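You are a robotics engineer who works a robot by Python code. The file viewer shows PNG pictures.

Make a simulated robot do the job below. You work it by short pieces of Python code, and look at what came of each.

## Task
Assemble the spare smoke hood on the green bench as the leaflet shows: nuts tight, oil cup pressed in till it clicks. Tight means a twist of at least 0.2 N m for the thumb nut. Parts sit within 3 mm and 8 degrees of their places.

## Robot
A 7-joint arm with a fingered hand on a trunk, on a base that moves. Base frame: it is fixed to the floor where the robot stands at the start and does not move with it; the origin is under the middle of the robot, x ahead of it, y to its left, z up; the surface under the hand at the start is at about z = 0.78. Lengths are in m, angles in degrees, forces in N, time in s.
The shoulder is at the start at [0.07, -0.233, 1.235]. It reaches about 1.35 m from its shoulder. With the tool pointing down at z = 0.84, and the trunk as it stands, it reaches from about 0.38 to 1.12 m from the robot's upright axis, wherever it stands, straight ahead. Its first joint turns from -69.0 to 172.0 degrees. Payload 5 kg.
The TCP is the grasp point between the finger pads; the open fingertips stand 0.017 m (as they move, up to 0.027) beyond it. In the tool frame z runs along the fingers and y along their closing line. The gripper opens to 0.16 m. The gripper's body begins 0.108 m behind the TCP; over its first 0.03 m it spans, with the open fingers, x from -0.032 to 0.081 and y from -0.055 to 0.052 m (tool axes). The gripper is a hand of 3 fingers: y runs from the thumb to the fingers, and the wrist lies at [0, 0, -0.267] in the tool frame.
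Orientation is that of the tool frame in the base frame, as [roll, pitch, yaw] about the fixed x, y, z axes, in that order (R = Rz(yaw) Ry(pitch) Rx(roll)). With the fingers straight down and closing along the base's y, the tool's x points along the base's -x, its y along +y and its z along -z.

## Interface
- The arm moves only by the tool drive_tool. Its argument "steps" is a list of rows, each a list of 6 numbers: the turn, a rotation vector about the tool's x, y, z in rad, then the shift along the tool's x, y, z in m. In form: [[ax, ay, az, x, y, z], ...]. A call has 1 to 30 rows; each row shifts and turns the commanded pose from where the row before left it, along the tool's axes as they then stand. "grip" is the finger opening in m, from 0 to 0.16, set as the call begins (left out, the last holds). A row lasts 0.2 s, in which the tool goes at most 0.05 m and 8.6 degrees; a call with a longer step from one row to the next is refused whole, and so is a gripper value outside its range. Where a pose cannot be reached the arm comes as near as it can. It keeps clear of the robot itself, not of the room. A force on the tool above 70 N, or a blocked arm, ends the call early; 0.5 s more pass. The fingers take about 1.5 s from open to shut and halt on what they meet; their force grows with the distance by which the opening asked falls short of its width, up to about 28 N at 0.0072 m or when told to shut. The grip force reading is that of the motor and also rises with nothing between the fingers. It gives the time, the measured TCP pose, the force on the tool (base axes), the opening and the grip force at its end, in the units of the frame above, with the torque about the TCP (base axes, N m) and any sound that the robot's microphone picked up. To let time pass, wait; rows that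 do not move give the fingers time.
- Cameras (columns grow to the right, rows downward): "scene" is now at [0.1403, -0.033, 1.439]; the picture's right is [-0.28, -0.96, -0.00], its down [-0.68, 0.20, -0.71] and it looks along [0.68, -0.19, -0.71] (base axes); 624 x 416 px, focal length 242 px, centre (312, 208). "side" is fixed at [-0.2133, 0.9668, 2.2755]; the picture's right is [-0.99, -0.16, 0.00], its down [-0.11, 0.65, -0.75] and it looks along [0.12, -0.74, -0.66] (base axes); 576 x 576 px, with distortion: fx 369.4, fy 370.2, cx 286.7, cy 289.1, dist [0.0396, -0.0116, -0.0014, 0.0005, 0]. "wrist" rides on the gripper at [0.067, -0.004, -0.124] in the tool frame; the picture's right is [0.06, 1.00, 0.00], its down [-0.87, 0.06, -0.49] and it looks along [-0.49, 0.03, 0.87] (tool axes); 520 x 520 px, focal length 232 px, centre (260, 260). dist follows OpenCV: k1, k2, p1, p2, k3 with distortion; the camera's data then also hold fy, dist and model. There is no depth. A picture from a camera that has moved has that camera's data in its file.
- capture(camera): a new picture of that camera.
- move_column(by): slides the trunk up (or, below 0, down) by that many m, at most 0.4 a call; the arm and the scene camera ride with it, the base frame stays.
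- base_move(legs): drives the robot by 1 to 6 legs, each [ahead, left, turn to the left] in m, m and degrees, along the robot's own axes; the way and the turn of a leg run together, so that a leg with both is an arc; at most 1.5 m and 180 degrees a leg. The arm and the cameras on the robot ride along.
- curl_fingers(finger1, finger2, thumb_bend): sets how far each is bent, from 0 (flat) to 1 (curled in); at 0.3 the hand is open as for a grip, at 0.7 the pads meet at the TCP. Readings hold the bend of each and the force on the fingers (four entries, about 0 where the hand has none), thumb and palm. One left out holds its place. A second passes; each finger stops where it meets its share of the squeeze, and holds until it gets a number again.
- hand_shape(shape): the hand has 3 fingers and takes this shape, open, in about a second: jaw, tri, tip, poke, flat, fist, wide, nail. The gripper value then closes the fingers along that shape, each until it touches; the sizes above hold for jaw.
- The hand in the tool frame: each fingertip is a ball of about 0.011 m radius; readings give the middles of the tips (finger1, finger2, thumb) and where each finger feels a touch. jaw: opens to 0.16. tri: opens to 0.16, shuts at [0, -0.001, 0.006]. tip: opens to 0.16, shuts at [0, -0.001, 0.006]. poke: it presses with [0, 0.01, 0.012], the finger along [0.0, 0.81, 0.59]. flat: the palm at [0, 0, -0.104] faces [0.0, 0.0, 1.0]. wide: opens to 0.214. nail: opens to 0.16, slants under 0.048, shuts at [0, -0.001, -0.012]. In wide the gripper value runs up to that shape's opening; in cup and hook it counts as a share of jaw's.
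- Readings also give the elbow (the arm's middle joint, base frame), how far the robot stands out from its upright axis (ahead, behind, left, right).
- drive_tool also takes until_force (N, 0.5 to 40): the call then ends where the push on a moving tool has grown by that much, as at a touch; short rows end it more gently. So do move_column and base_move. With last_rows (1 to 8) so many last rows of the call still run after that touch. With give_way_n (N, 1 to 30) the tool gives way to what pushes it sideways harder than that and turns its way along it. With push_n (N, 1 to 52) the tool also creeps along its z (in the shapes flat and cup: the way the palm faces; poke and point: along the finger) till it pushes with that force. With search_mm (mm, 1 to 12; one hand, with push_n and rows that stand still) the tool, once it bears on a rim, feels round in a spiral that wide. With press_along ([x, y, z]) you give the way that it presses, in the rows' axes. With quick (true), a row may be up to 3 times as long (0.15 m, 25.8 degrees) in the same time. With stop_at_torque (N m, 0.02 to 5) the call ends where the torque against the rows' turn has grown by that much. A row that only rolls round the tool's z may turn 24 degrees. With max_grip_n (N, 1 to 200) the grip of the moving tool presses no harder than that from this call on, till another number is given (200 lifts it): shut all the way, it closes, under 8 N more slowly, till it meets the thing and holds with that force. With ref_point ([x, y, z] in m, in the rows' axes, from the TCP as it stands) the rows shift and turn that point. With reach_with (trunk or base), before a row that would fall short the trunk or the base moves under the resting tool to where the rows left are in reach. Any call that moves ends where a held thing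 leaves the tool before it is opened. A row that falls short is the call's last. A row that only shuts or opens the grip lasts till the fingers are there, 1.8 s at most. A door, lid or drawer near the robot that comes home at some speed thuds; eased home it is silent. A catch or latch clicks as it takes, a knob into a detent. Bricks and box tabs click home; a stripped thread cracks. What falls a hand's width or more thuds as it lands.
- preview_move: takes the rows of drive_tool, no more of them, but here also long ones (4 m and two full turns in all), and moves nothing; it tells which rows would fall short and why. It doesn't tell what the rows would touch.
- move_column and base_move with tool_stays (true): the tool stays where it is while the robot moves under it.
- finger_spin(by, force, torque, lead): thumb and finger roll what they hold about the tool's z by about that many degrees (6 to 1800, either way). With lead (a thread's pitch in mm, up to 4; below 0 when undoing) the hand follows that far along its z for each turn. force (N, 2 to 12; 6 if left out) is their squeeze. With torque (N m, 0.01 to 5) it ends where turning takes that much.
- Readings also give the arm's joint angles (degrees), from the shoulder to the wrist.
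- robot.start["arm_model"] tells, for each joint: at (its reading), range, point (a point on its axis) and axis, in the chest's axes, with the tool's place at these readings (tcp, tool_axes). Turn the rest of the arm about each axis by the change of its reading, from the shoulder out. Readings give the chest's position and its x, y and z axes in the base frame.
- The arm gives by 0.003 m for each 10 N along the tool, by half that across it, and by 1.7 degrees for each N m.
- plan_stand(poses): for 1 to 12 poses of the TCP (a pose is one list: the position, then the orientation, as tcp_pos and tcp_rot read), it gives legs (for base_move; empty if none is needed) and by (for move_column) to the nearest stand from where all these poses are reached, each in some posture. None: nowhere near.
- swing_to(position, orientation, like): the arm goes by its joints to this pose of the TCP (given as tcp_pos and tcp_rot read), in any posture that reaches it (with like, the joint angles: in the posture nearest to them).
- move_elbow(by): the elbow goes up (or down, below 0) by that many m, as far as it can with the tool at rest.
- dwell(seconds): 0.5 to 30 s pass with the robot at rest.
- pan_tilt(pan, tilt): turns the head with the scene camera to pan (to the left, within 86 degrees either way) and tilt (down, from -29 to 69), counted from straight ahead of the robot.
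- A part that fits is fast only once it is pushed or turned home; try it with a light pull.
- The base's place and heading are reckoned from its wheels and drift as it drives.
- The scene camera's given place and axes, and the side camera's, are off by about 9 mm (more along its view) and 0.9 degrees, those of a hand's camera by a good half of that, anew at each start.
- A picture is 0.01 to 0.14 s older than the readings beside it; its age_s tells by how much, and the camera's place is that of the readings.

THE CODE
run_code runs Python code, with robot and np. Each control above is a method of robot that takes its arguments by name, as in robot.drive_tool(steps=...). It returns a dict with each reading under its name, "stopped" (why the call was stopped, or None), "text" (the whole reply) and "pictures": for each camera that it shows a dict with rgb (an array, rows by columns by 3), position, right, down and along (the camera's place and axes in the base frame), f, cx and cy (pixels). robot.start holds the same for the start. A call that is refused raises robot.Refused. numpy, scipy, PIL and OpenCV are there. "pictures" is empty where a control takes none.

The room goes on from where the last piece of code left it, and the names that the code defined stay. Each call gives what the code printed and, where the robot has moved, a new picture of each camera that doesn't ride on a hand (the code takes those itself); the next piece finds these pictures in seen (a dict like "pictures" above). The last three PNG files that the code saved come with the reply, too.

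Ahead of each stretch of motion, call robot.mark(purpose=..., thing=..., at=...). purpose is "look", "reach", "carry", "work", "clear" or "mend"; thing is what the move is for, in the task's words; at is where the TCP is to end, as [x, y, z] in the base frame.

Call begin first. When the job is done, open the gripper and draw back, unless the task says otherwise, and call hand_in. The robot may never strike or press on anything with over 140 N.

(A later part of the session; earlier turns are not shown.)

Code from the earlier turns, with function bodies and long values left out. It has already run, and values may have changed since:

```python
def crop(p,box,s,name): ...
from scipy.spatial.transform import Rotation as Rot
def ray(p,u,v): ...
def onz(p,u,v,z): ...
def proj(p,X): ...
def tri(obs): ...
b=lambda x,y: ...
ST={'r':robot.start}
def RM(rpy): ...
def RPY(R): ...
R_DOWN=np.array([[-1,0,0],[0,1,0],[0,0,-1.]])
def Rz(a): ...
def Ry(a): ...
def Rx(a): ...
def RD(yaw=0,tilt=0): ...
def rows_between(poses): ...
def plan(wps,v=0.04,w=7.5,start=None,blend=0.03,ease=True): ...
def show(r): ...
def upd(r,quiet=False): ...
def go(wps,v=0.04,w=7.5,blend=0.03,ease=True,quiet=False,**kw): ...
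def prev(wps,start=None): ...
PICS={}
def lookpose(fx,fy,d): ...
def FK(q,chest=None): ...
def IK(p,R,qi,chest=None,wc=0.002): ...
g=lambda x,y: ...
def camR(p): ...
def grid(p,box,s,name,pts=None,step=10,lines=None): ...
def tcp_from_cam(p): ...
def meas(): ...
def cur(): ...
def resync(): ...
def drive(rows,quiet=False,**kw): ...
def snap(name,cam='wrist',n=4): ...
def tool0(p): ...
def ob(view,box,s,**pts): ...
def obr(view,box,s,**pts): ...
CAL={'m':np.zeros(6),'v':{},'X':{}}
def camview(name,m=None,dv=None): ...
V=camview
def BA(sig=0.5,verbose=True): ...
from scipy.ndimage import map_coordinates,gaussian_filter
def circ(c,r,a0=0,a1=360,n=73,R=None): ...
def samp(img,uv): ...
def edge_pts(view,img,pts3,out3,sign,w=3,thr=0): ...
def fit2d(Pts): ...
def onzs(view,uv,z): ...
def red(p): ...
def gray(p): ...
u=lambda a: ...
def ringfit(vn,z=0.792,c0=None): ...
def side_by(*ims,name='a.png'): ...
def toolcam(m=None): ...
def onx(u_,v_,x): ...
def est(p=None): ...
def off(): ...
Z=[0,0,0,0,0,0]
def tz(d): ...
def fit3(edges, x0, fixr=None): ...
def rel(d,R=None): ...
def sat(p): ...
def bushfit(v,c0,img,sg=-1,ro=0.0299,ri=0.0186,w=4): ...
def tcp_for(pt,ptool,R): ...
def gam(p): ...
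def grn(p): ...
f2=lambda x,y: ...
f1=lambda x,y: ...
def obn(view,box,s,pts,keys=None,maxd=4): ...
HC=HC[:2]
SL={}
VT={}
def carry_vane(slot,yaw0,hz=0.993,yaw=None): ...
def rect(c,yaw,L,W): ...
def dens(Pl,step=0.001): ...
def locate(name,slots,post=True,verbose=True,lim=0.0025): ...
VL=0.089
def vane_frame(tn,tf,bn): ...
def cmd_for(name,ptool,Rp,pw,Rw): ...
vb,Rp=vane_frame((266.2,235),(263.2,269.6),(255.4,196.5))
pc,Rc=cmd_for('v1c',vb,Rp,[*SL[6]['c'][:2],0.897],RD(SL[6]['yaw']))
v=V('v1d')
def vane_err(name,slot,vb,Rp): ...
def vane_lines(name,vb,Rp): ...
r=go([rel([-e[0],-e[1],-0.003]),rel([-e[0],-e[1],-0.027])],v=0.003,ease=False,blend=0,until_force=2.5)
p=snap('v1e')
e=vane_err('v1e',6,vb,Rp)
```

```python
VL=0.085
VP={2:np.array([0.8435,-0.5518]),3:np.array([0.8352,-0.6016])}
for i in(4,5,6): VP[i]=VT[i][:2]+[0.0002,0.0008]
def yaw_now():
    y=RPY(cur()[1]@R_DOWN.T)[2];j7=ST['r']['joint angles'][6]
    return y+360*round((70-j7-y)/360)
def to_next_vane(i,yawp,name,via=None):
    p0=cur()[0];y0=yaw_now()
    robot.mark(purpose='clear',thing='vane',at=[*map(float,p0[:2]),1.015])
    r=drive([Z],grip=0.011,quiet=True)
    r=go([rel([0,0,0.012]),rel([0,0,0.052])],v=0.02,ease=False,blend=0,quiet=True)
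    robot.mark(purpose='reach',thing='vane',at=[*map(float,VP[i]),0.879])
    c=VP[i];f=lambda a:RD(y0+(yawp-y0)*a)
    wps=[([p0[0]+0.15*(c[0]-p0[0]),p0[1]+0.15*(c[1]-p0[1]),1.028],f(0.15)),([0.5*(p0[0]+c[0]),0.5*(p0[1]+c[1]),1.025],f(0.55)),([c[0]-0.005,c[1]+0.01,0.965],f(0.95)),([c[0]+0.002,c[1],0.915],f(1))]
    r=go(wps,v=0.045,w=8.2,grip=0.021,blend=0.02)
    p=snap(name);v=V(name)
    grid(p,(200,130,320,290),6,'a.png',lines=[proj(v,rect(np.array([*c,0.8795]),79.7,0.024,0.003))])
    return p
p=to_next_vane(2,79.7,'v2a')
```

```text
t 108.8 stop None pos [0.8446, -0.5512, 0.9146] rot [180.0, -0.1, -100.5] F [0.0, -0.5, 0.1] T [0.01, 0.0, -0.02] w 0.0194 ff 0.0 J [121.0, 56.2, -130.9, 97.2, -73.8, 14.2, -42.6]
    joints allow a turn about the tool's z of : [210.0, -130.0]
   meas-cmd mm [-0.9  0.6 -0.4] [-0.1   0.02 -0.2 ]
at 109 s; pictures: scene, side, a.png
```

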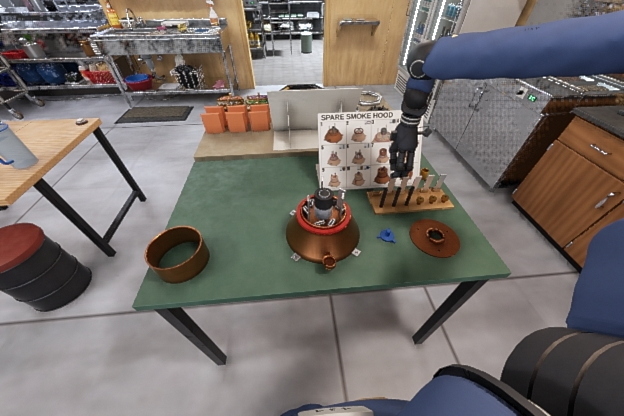

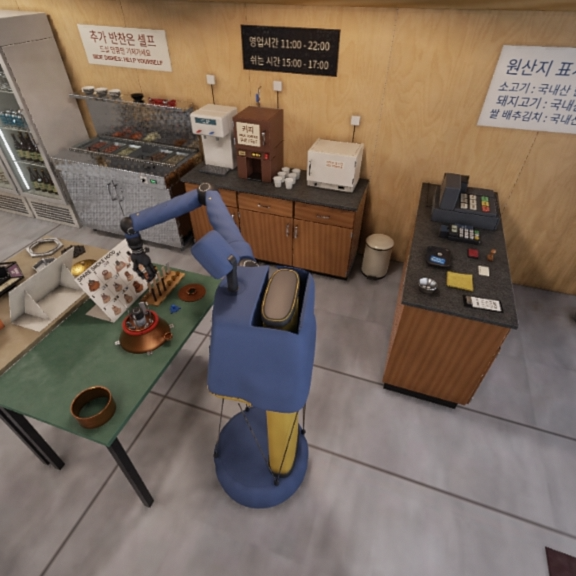

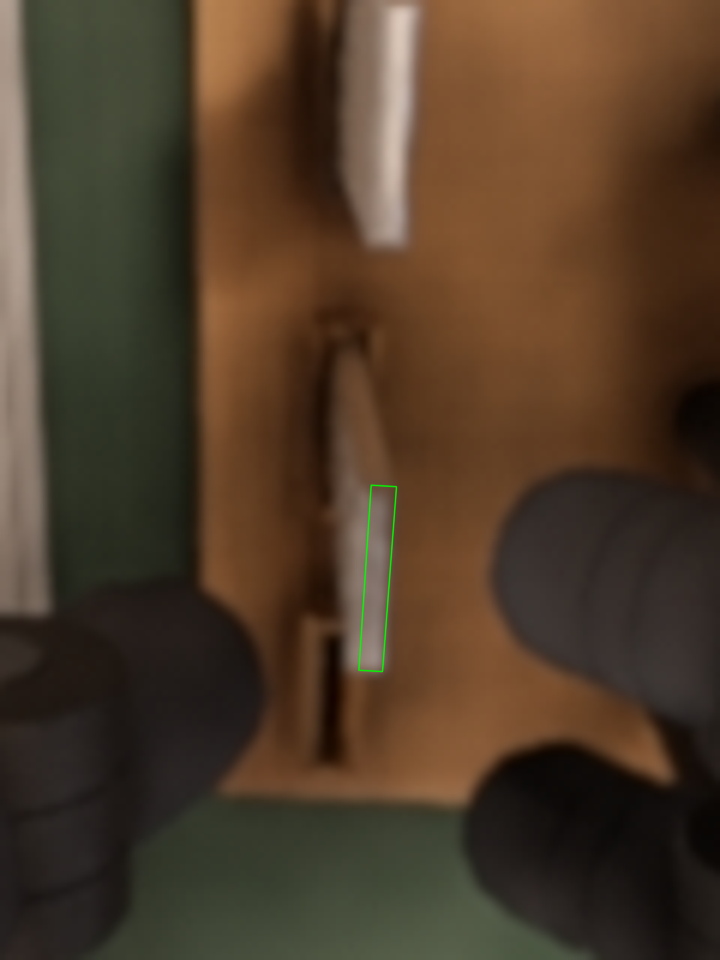

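```python
def grab_vane(c,yawp,name):
    o=off();Rv=RD(yawp)
    r=go([(np.array([*c,0.899])-o,Rv),(np.array([*c,0.8795])-o,Rv)],v=0.018,ease=False,blend=0,quiet=True)
    r=drive([Z],grip=0.0,max_grip_n=8);print(r['fingertips'],r['finger forces'])
    p=snap(name);print(V(name)['tool'][0])
    grid(p,(235,180,290,280),10,'a.png')
grab_vane(VP[2]+[0,0.0003],79.7,'v2b')
```

```text
t 110.9 stop None pos [0.844, -0.5508, 0.8806] rot [-179.9, -0.1, -100.4] F [0.1, -0.3, -0.9] T [-0.02, -0.01, -0.05] w 0.0 ff 8.4 J [118.6, 56.2, -131.7, 97.3, -70.9, 12.6, -42.0]
    mean force : [0.06, -0.22, 0.16]
    touch : [[0.0147, 0.003, 0.0059], [-0.0087, 0.0028, 0.0057], [-0.0002, -0.0016, 0.0049]]
    joints allow a turn about the tool's z of : [210.0, -130.0]
   meas-cmd mm [-0.3  0.9  0.5] [-0.12 -0.08 -0.1 ]
[[0.0145, 0.0114, 0.0059], [-0.0153, 0.0085, 0.0059], [0.0001, -0.0111, 0.0055]] [3.8, 2.3, 0.0, 0.0, 6.2, 0.0]
[ 0.8445 -0.5505  0.8804]
at 111 s; pictures: scene, side, a.png
```

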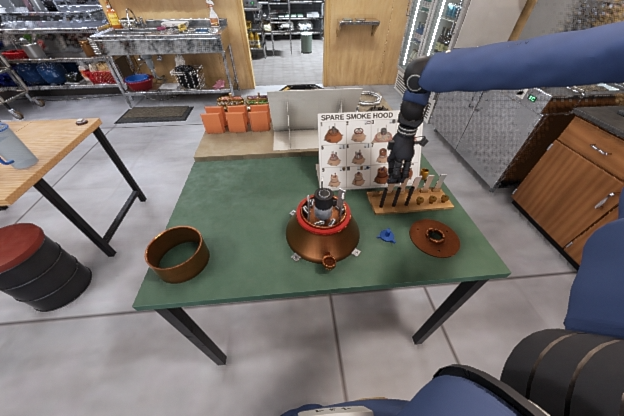

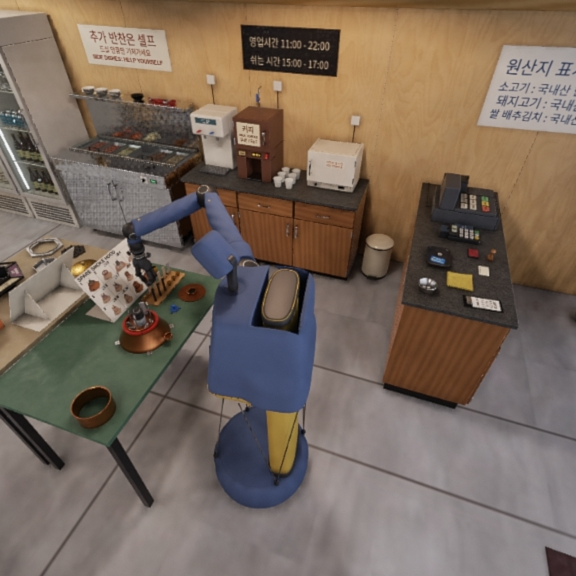

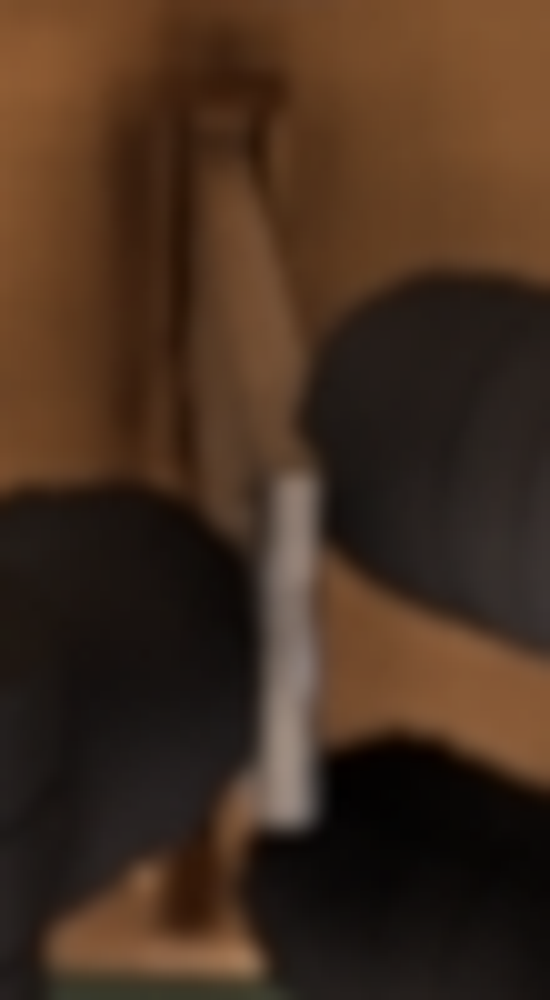

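```python
def vane_frame(tn,tf,bn,zt=0.0,L=None):
    L=VL if L is None else L
    tc=toolcam();tn=onz(tc,*tn,zt);tf=onz(tc,*tf,zt)
    o,d=ray(tc,*bn)
    bq=(o-tn)@d;s=-bq+np.sqrt(bq**2-((o-tn)@(o-tn)-L**2));bn=o+s*d
    z=(bn-tn)/L;x=tn-tf;W=np.linalg.norm(x);x-=z*(x@z);x/=np.linalg.norm(x)
    Rp=np.array([x,np.cross(z,x),z]).T;vb=tn+z*VL-x*0.012
    print('vane width',round(W,4),'tilt',np.degrees(Rot.from_matrix(Rp).as_rotvec()).round(1),'bottom',vb)
    return vb,Rp
px=lambda x,y:(235+x/10,180+y/10)
def carry_v(slot,vb,Rp,name,via,yaw=None,others=(1,2,3,4,5,6)):
    s=SL[slot];yaw=s['yaw'] if yaw is None else yaw;p0=cur()[0];y0=yaw_now()
    Rf=RD(yaw)@Rp.T;tg_=np.array([*s['c'][:2],0.900])-Rf@vb
    rows=[tz(-0.004),tz(-0.008),tz(-0.014)];st=(p0+[0,0,0.026],cur()[1])
    pts=[np.array([p0[0]-0.005,p0[1]+0.01,0.99])]+[np.array(q) for q in via]+[np.array([*tg_[:2],1.02])]
    L=np.cumsum([np.linalg.norm(b-a) for a,b in zip([st[0]]+pts[:-1],pts)]);fr=np.minimum(L/L[-1]*1.08,1)
    wps=[(q,RD(y0+(yaw-y0)*a)@Rot.from_rotvec(Rot.from_matrix(Rp.T).as_rotvec()*a).as_matrix()) for q,a in zip(pts,fr)]+[(tg_,Rf)]
    pr=prev(wps)
    if 'every row' not in pr['text']: return
    robot.mark(purpose='carry',thing='vane',at=[*map(float,tg_[:2]),0.962])
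    rows+=plan(wps,v=0.04,w=8,start=st,blend=0.015)
    r=drive(rows[:30],quiet=len(rows)>30)
    if len(rows)>30 and not r['stopped']: r=drive(rows[30:])
    p=snap(name);locate(name,others);v=V(name);vane_err(name,slot,vb,Rp)
    side_by(grid(p,(235,180,290,280),10,None,pts=vane_lines(name,vb,Rp)),grid(p,(150,80,350,280),5,None,lines=[proj(v,rect(q['c'],q['yaw'],0.032,0.0113)) for q in SL.values()]))
vb,Rp=vane_frame(px(297,470),px(287,830),px(224,160),zt=0.001,L=0.07)
carry_v(1,vb,Rp,'v2c',[(0.72,-0.42,1.025),(0.655,-0.30,1.025)],others=(1,2,5))
```

```text
vane width 0.0241 tilt [ 4.   0.6 -2.7] bottom [ 0.002  -0.0044  0.0859]
every row is in reach
fingertips at the last pose, as now bent (base frame): [[0.691, -0.27, 0.98], [0.673, -0.246, 0.98], [0.698, -0.244, 0.98]]
t 115.2 stop None pos [0.689, -0.251, 0.9842] rot [176.1, 0.5, -48.2] F [0.3, 0.3, -0.4] T [0.01, 0.01, 0.01] w 0.0 ff 5.3 J [127.5, 39.7, -123.9, 126.5, -69.8, 20.3, -50.9]
    touch : [[0.0113, 0.0014, 0.0052], [-0.0063, 0.0053, 0.0063], [0.0042, 0.0011, 0.0051]]
    joints allow a turn about the tool's z of : [220.0, -120.0]
   meas-cmd mm [-1.2  0.6 -1.8] [ 0.09 -0.04 -0.1 ]
locate v2c 27.8 0.75 -0.5
err along,across,height mm 0.2 -1.0 7.5 rot [ 0.1 -0.   0.1]
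at 115 s; pictures: scene, side, a.png
```

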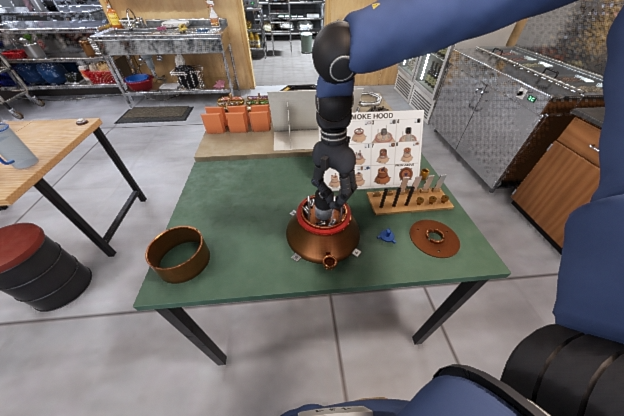

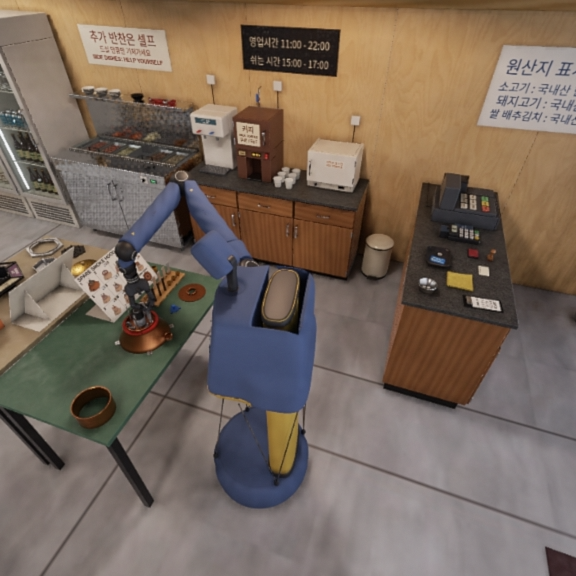

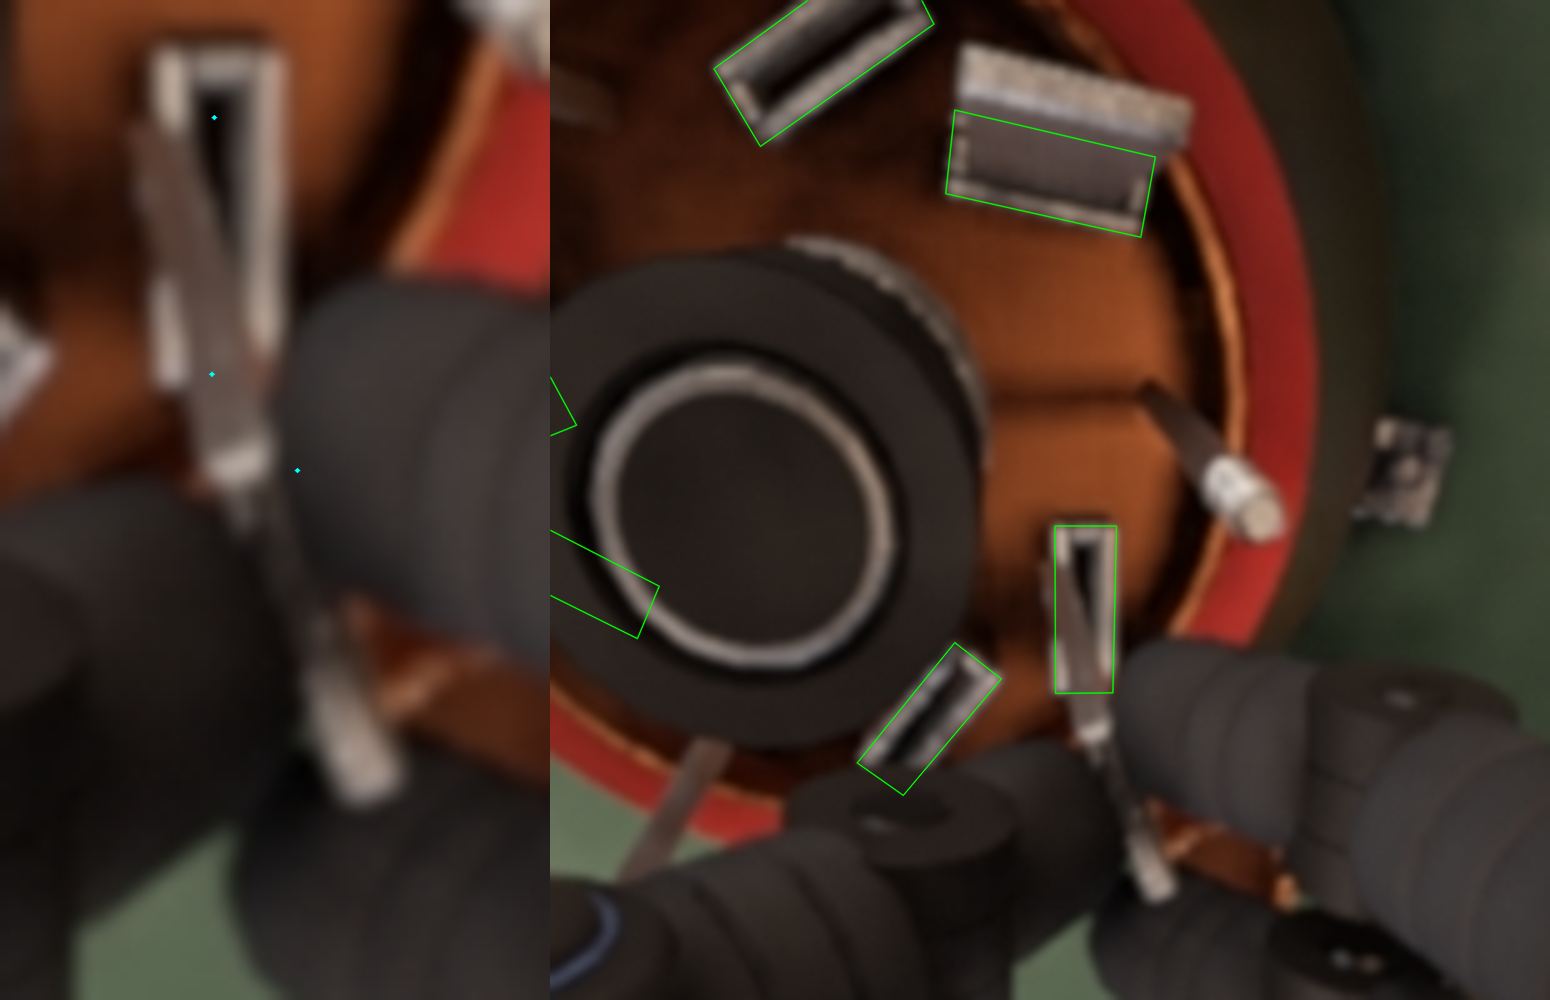

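```python
print(r['fingertips'] if False else ST['r']['fingertips'],ST['r']['finger forces'])
vb,Rp=vane_frame(px(237,455),px(368,800),px(157,125),zt=0.001)
pc,Rc=cmd_for('v2c',vb,Rp,[*SL[1]['c'][:2],0.897],RD(SL[1]['yaw']));print(pc-cur()[0],np.degrees(Rot.from_matrix(cur()[1].T@Rc).as_rotvec()))
r=go([(pc,Rc)],v=0.005,w=6,ease=False);print(r['fingertips'])
def vcheck(name,slot,vb,Rp,others):
    p=snap(name);locate(name,others);v=V(name);e=vane_err(name,slot,vb,Rp)
    side_by(grid(p,(235,180,290,280),10,None,pts=vane_lines(name,vb,Rp)),grid(p,(150,80,350,280),5,None,lines=[proj(v,rect(q['c'],q['yaw'],0.032,0.0113)) for q in SL.values()]));return e
e=vcheck('v2d',1,vb,Rp,(1,2,5))
```

```text
[[0.015, 0.0088, 0.0061], [-0.0152, 0.0079, 0.0055], [-0.0005, -0.0096, 0.0042]] [2.8, 2.4, 0.0, 0.1, 3.7, 0.0]
vane width 0.0242 tilt [  5.1   0.3 -23.2] bottom [ 0.0019 -0.0053  0.086 ]
[ 0.0002  0.0008 -0.0023] [-1.1602 -0.4751 20.4084]
t 116.4 stop None pos [0.6913, -0.2505, 0.9835] rot [174.9, -0.9, -68.5] F [0.1, 0.2, -0.1] T [0.01, 0.01, -0.02] w 0.0 ff 5.9 J [126.6, 39.3, -123.3, 125.5, -71.0, 21.4, -31.3]
    touch : [[0.011, 0.0002, 0.0049], [-0.0071, 0.0051, 0.006], [0.004, 0.0001, 0.004]]
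    joints allow a turn about the tool's z of : [200.0, -140.0]
   meas-cmd mm [ 0.9  0.3 -0.2] [-0.18 -0.09 -0.02]
[[0.015, 0.0088, 0.0061], [-0.0152, 0.0079, 0.0055], [-0.0005, -0.0096, 0.0042]]
locate v2d 25.4 0.25 0.25
err along,across,height mm -1.7 0.4 5.8 rot [-0.2  0.1 -0. ]
at 116 s; pictures: scene, side, a.png
```

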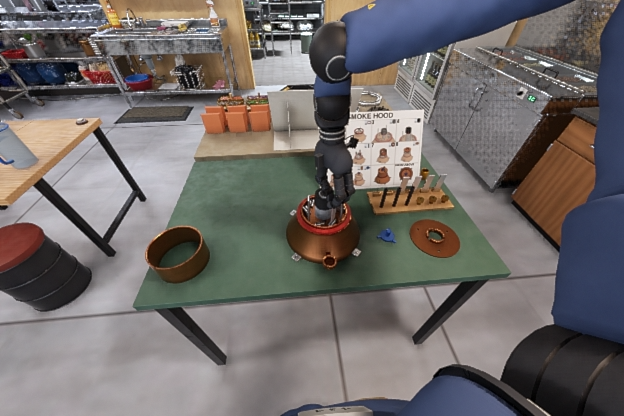

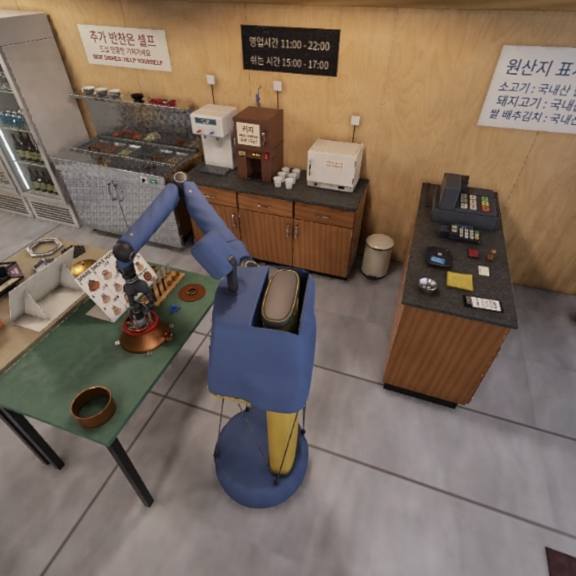

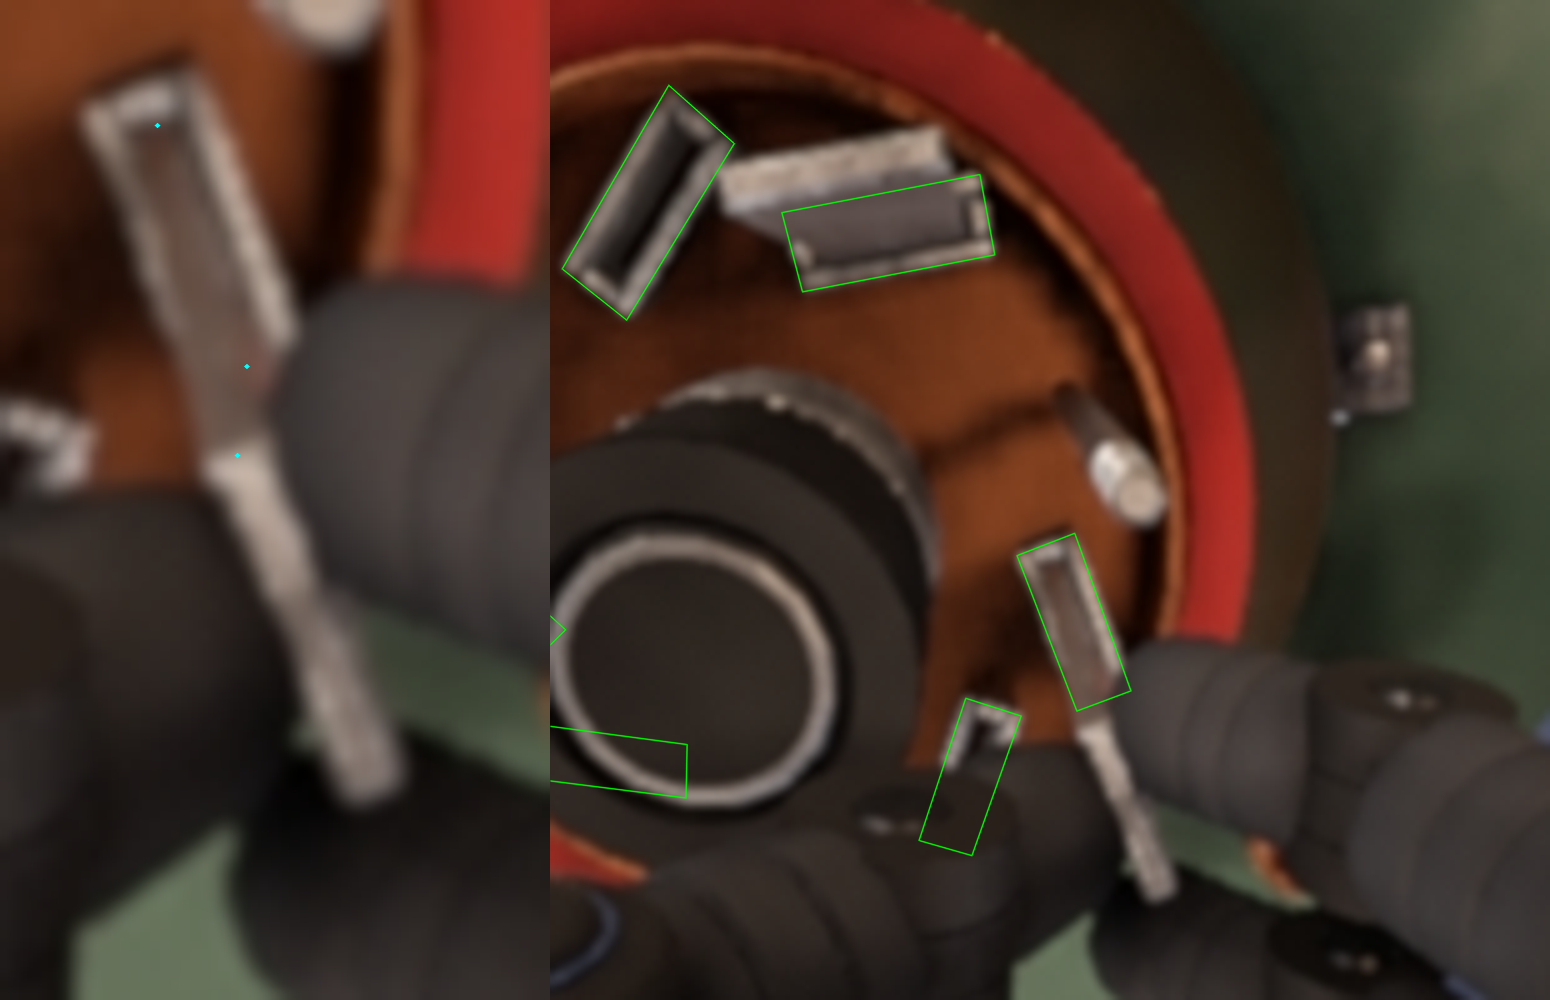

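```python
def vins(e,depth=0.0165,uf=2.2):
    h=e[2]
    r=go([rel([-e[0],-e[1],-min(0.003,h*0.5)]),rel([-e[0],-e[1],-h-depth])],v=0.003,ease=False,blend=0,until_force=uf);print(r['finger forces']);return r
r=vins(e);e=vcheck('v2e',1,vb,Rp,(1,5))
```

```text
t 118.7 stop stopped in row 8: the force on the tool changed by as much as was asked; the commanded pose now lies on the row's line, as far along as the tool got pos [0.6898, -0.248, 0.9624] rot [174.9, -0.9, -68.4] F [0.8, 0.1, -0.5] T [-0.03, -0.01, 0.01] w 0.0 ff 6.2 J [125.2, 38.9, -124.2, 125.7, -69.8, 19.5, -30.8]
    touch : [[0.0119, 0.0004, 0.0049], [-0.0066, 0.0062, 0.0063], [0.0033, 0.0002, 0.0048]]
    joints allow a turn about the tool's z of : [200.0, -140.0]
    stopped in row 8 : the force on the tool changed by as much as was asked; the commanded pose now lies on the row's line, as far along as the tool got
[3.2, 3.0, 0.0, 0.0, 4.5, 0.0]
locate v2e 27.0 0.5 -1.25
err along,across,height mm -0.2 -0.2 -15.1 rot [-0.2  0.1 -0.2]
at 119 s; pictures: scene, side, a.png
```

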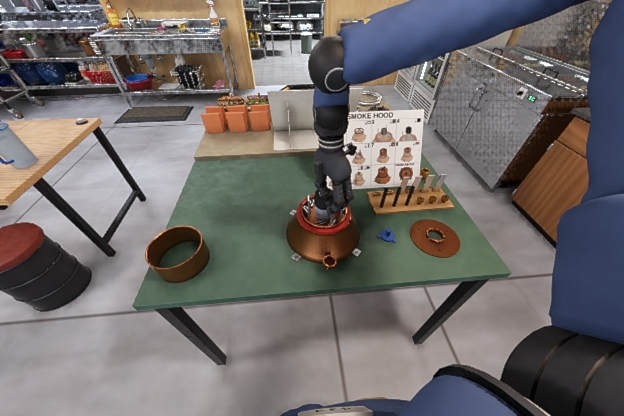

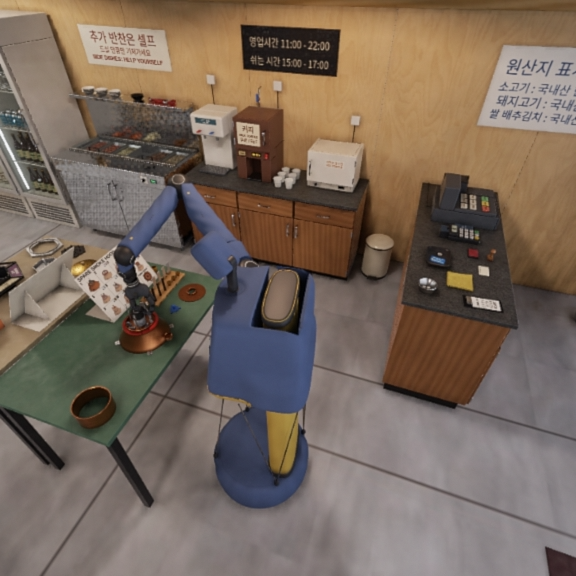

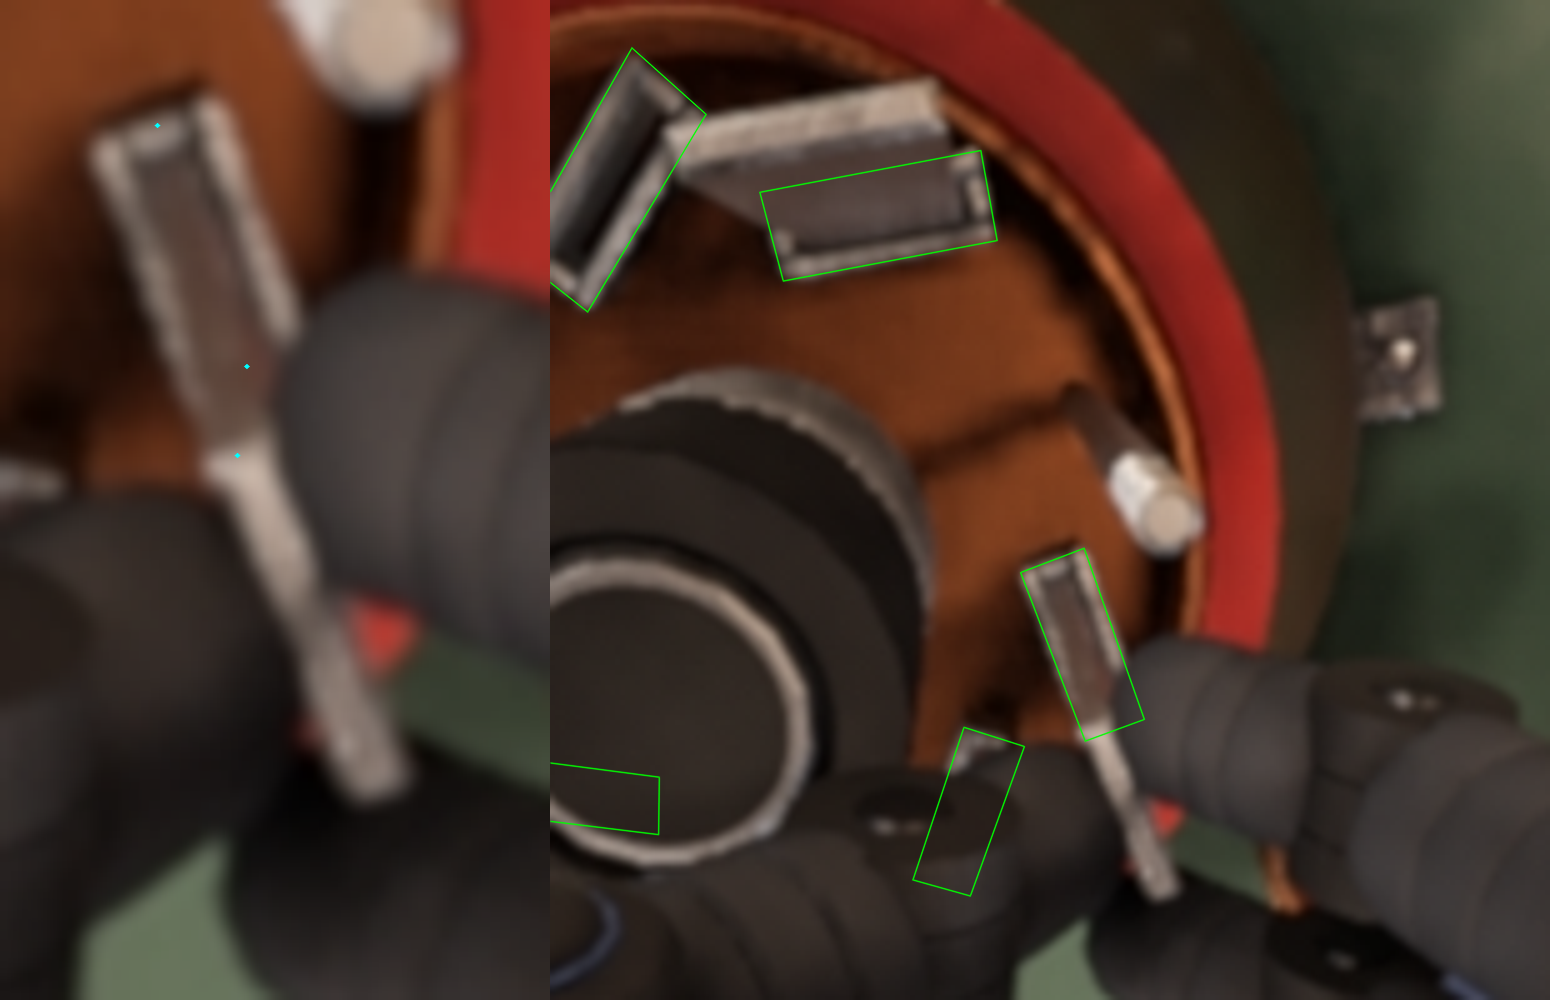

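```python
p=to_next_vane(3,79.7,'v3a')
```

```text
t 124.6 stop None pos [0.8387, -0.6031, 0.9146] rot [179.8, 0.1, -100.4] F [-0.1, 0.1, 0.6] T [-0.02, -0.01, 0.0] w 0.0211 ff 0.1 J [124.4, 57.7, -136.6, 94.6, -72.3, 15.9, -47.6]
    joints allow a turn about the tool's z of : [220.0, -120.0]
   meas-cmd mm [ 1.5 -1.5 -0.4] [ 0.13  0.18 -0.1 ]
at 125 s; pictures: scene, side, a.png
```

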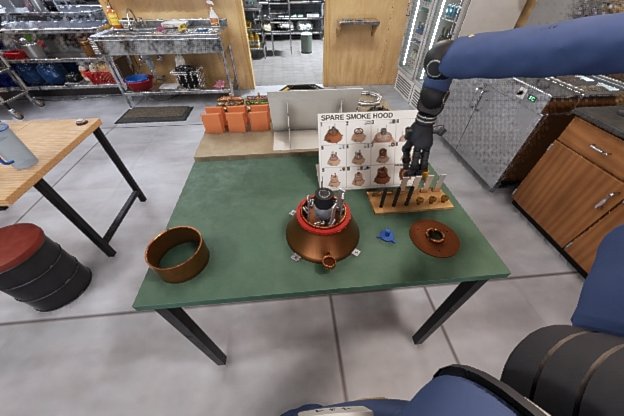

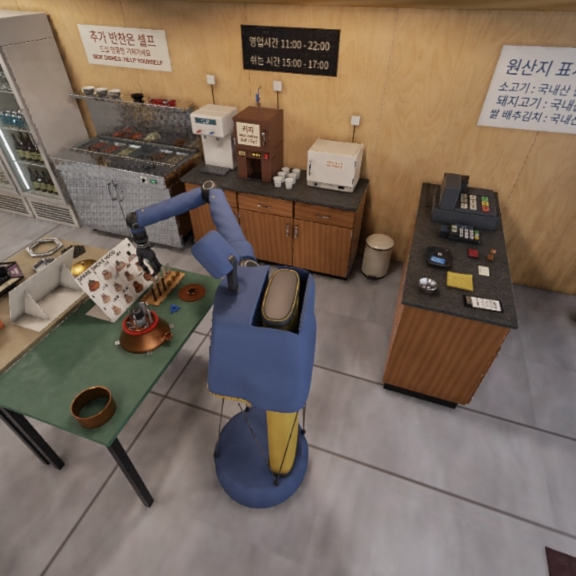

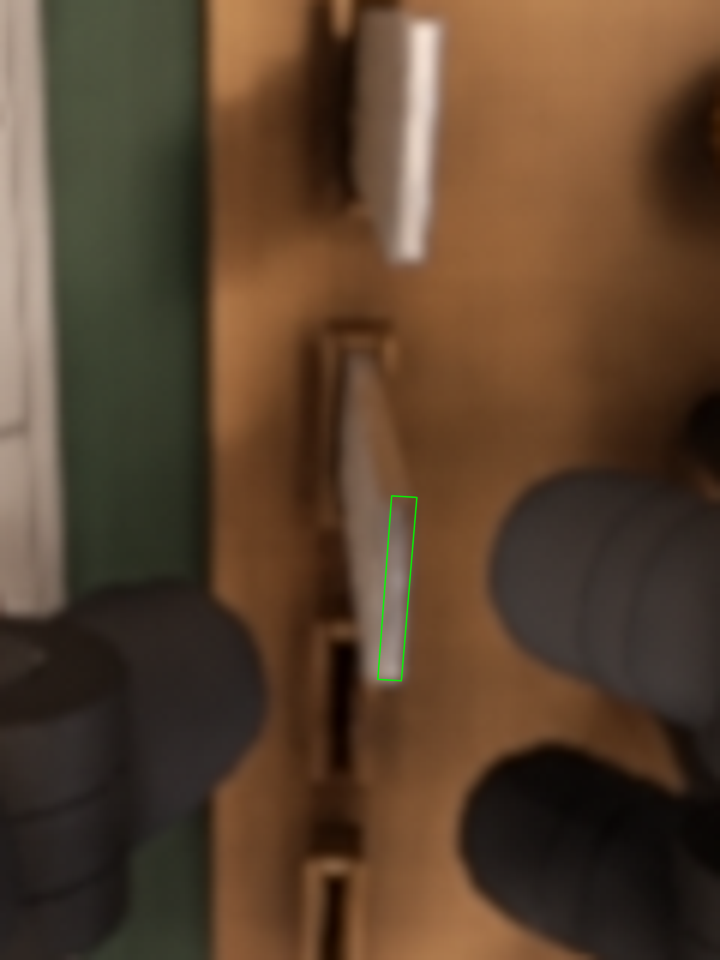

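```python
def down_vane(c,yawp,name):
    o=off();Rv=RD(yawp)
    r=go([(np.array([*c,0.899])-o,Rv),(np.array([*c,0.8795])-o,Rv)],v=0.018,ease=False,blend=0,quiet=True)
    p=snap(name);t,R=V(name)['tool'];print(t,'vane in tool',R.T@(np.array([*c,0.8795])-t))
    zt=t[2]-0.8795
    grid(p,(235,180,290,280),10,'a.png',lines=[proj(toolcam(),np.array([[x,-0.004,zt],[x,0.008,zt]])) for x in(0.0113,-0.0127)])
down_vane(VP[3]+[0,-0.0004],79.7,'v3b')
```

```text
[ 0.8332 -0.6014  0.8809] vane in tool [ 0.0003 -0.0021  0.0013]
at 126 s; pictures: scene, side, a.png
```

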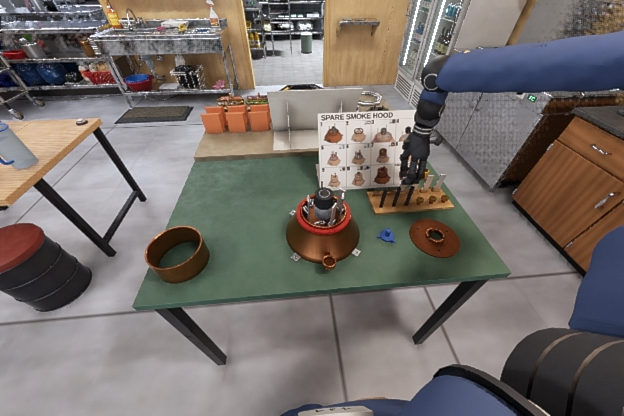

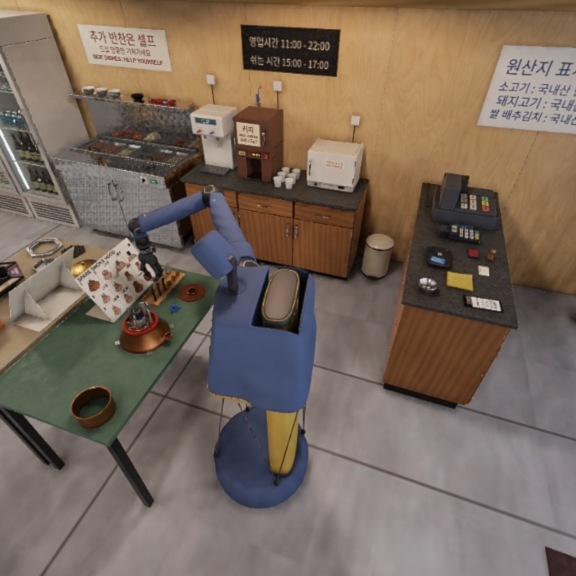

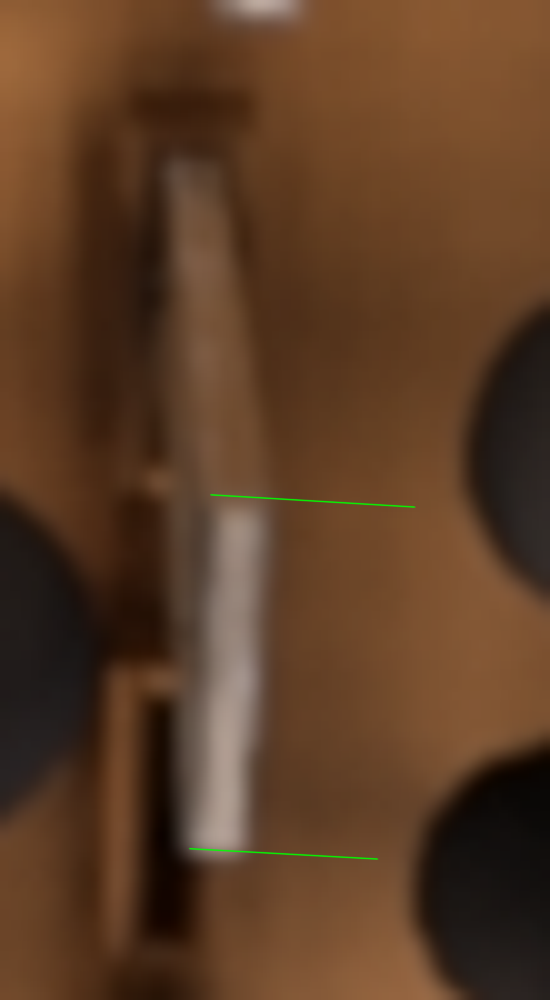

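```python
def close_vane(name,dx=0,dy=0):
    if abs(dx)+abs(dy)>0: drive([[0,0,0,dx,dy,0]],quiet=True)
    r=drive([Z],grip=0.0,max_grip_n=8);print(r['fingertips'],r['finger forces'])
    p=snap(name);print(V(name)['tool'][0])
    grid(p,(235,180,290,280),10,'a.png')
close_vane('v3c',0,-0.002)
```

```text
t 127.6 stop None pos [0.8348, -0.6005, 0.8801] rot [179.8, 0.1, -100.4] F [-0.5, -0.9, 1.1] T [-0.01, 0.02, 0.0] w 0.0001 ff 5.5 J [119.7, 59.1, -133.1, 94.7, -72.0, 13.1, -47.6]
    mean force : [-0.19, 0.07, 0.15]
    touch : [[0.0127, 0.002, 0.0055], [-0.0116, 0.0031, 0.0056], [-0.0001, -0.0009, 0.0057]]
    joints allow a turn about the tool's z of : [220.0, -120.0]
   meas-cmd mm [-0.8  0.4 -0.1] [ 0.13  0.18 -0.1 ]
[[0.0154, 0.0108, 0.007], [-0.0155, 0.0109, 0.0061], [-0.0002, -0.0106, 0.0053]] [3.8, 1.7, 0.1, 0.1, 5.9, 0.1]
[ 0.8355 -0.6012  0.8799]
at 128 s; pictures: scene, side, a.png
```

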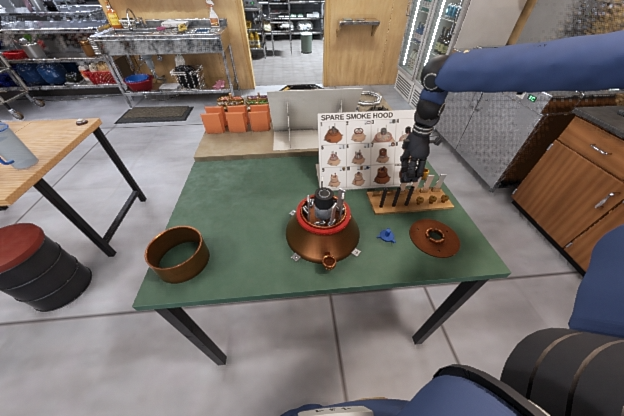

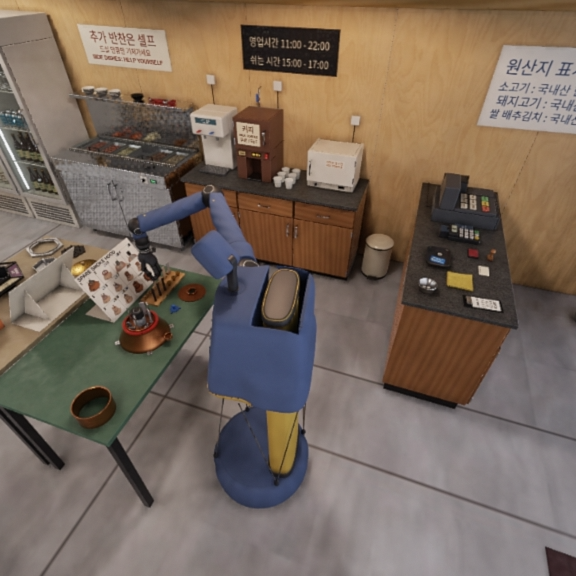

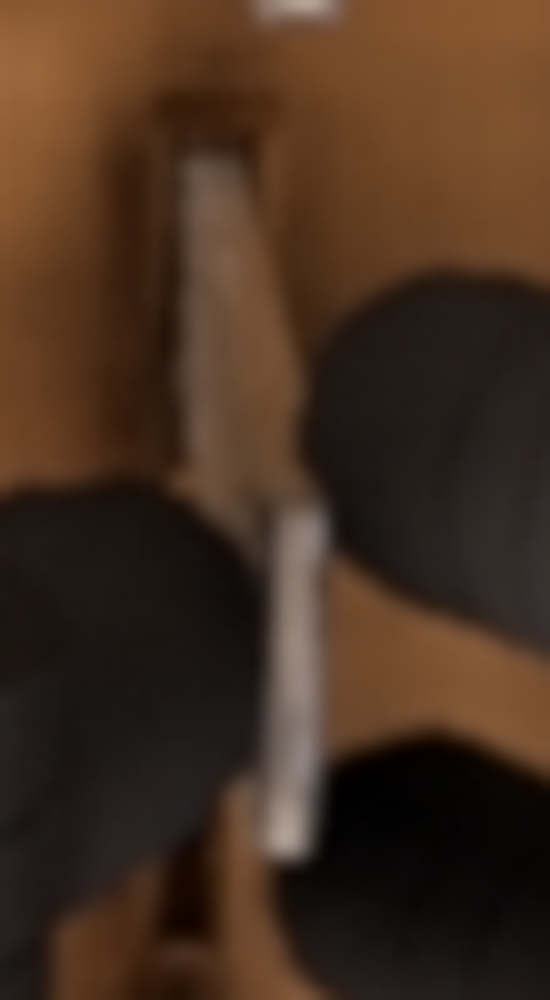

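```python
vb,Rp=vane_frame(px(303,506),px(287,862),px(218,156),zt=0.0004,L=0.07)
carry_v(2,vb,Rp,'v3d',[(0.71,-0.42,1.025),(0.645,-0.29,1.025),(0.652,-0.22,1.025)],others=(2,5))
```

```text
vane width 0.0241 tilt [ 4.8  2.5 -1.8] bottom [ 0.003  -0.0054  0.0856]
every row is in reach
fingertips at the last pose, as now bent (base frame): [[0.687, -0.234, 0.979], [0.686, -0.204, 0.982], [0.708, -0.218, 0.98]]
t 132.1 stop None pos [0.6997, -0.2172, 0.9888] rot [175.1, 2.6, -87.5] F [0.1, -0.3, 0.0] T [-0.01, 0.0, -0.02] w 0.0001 ff 5.1 J [125.1, 39.7, -121.0, 124.1, -67.8, 22.9, -11.9]
    touch : [[0.014, 0.0013, 0.0065], [-0.0105, 0.0036, 0.0068], [0.0011, -0.0006, 0.006]]
    joints allow a turn about the tool's z of : [180.0, -160.0]
   meas-cmd mm [1.2 0.  3. ] [ 0.14  0.09 -0.23]
locate v3d 28.2 0.5 -0.75
err along,across,height mm -1.0 -1.7 10.9 rot [-0.1 -0.1  0.2]
at 132 s; pictures: scene, side, a.png
```

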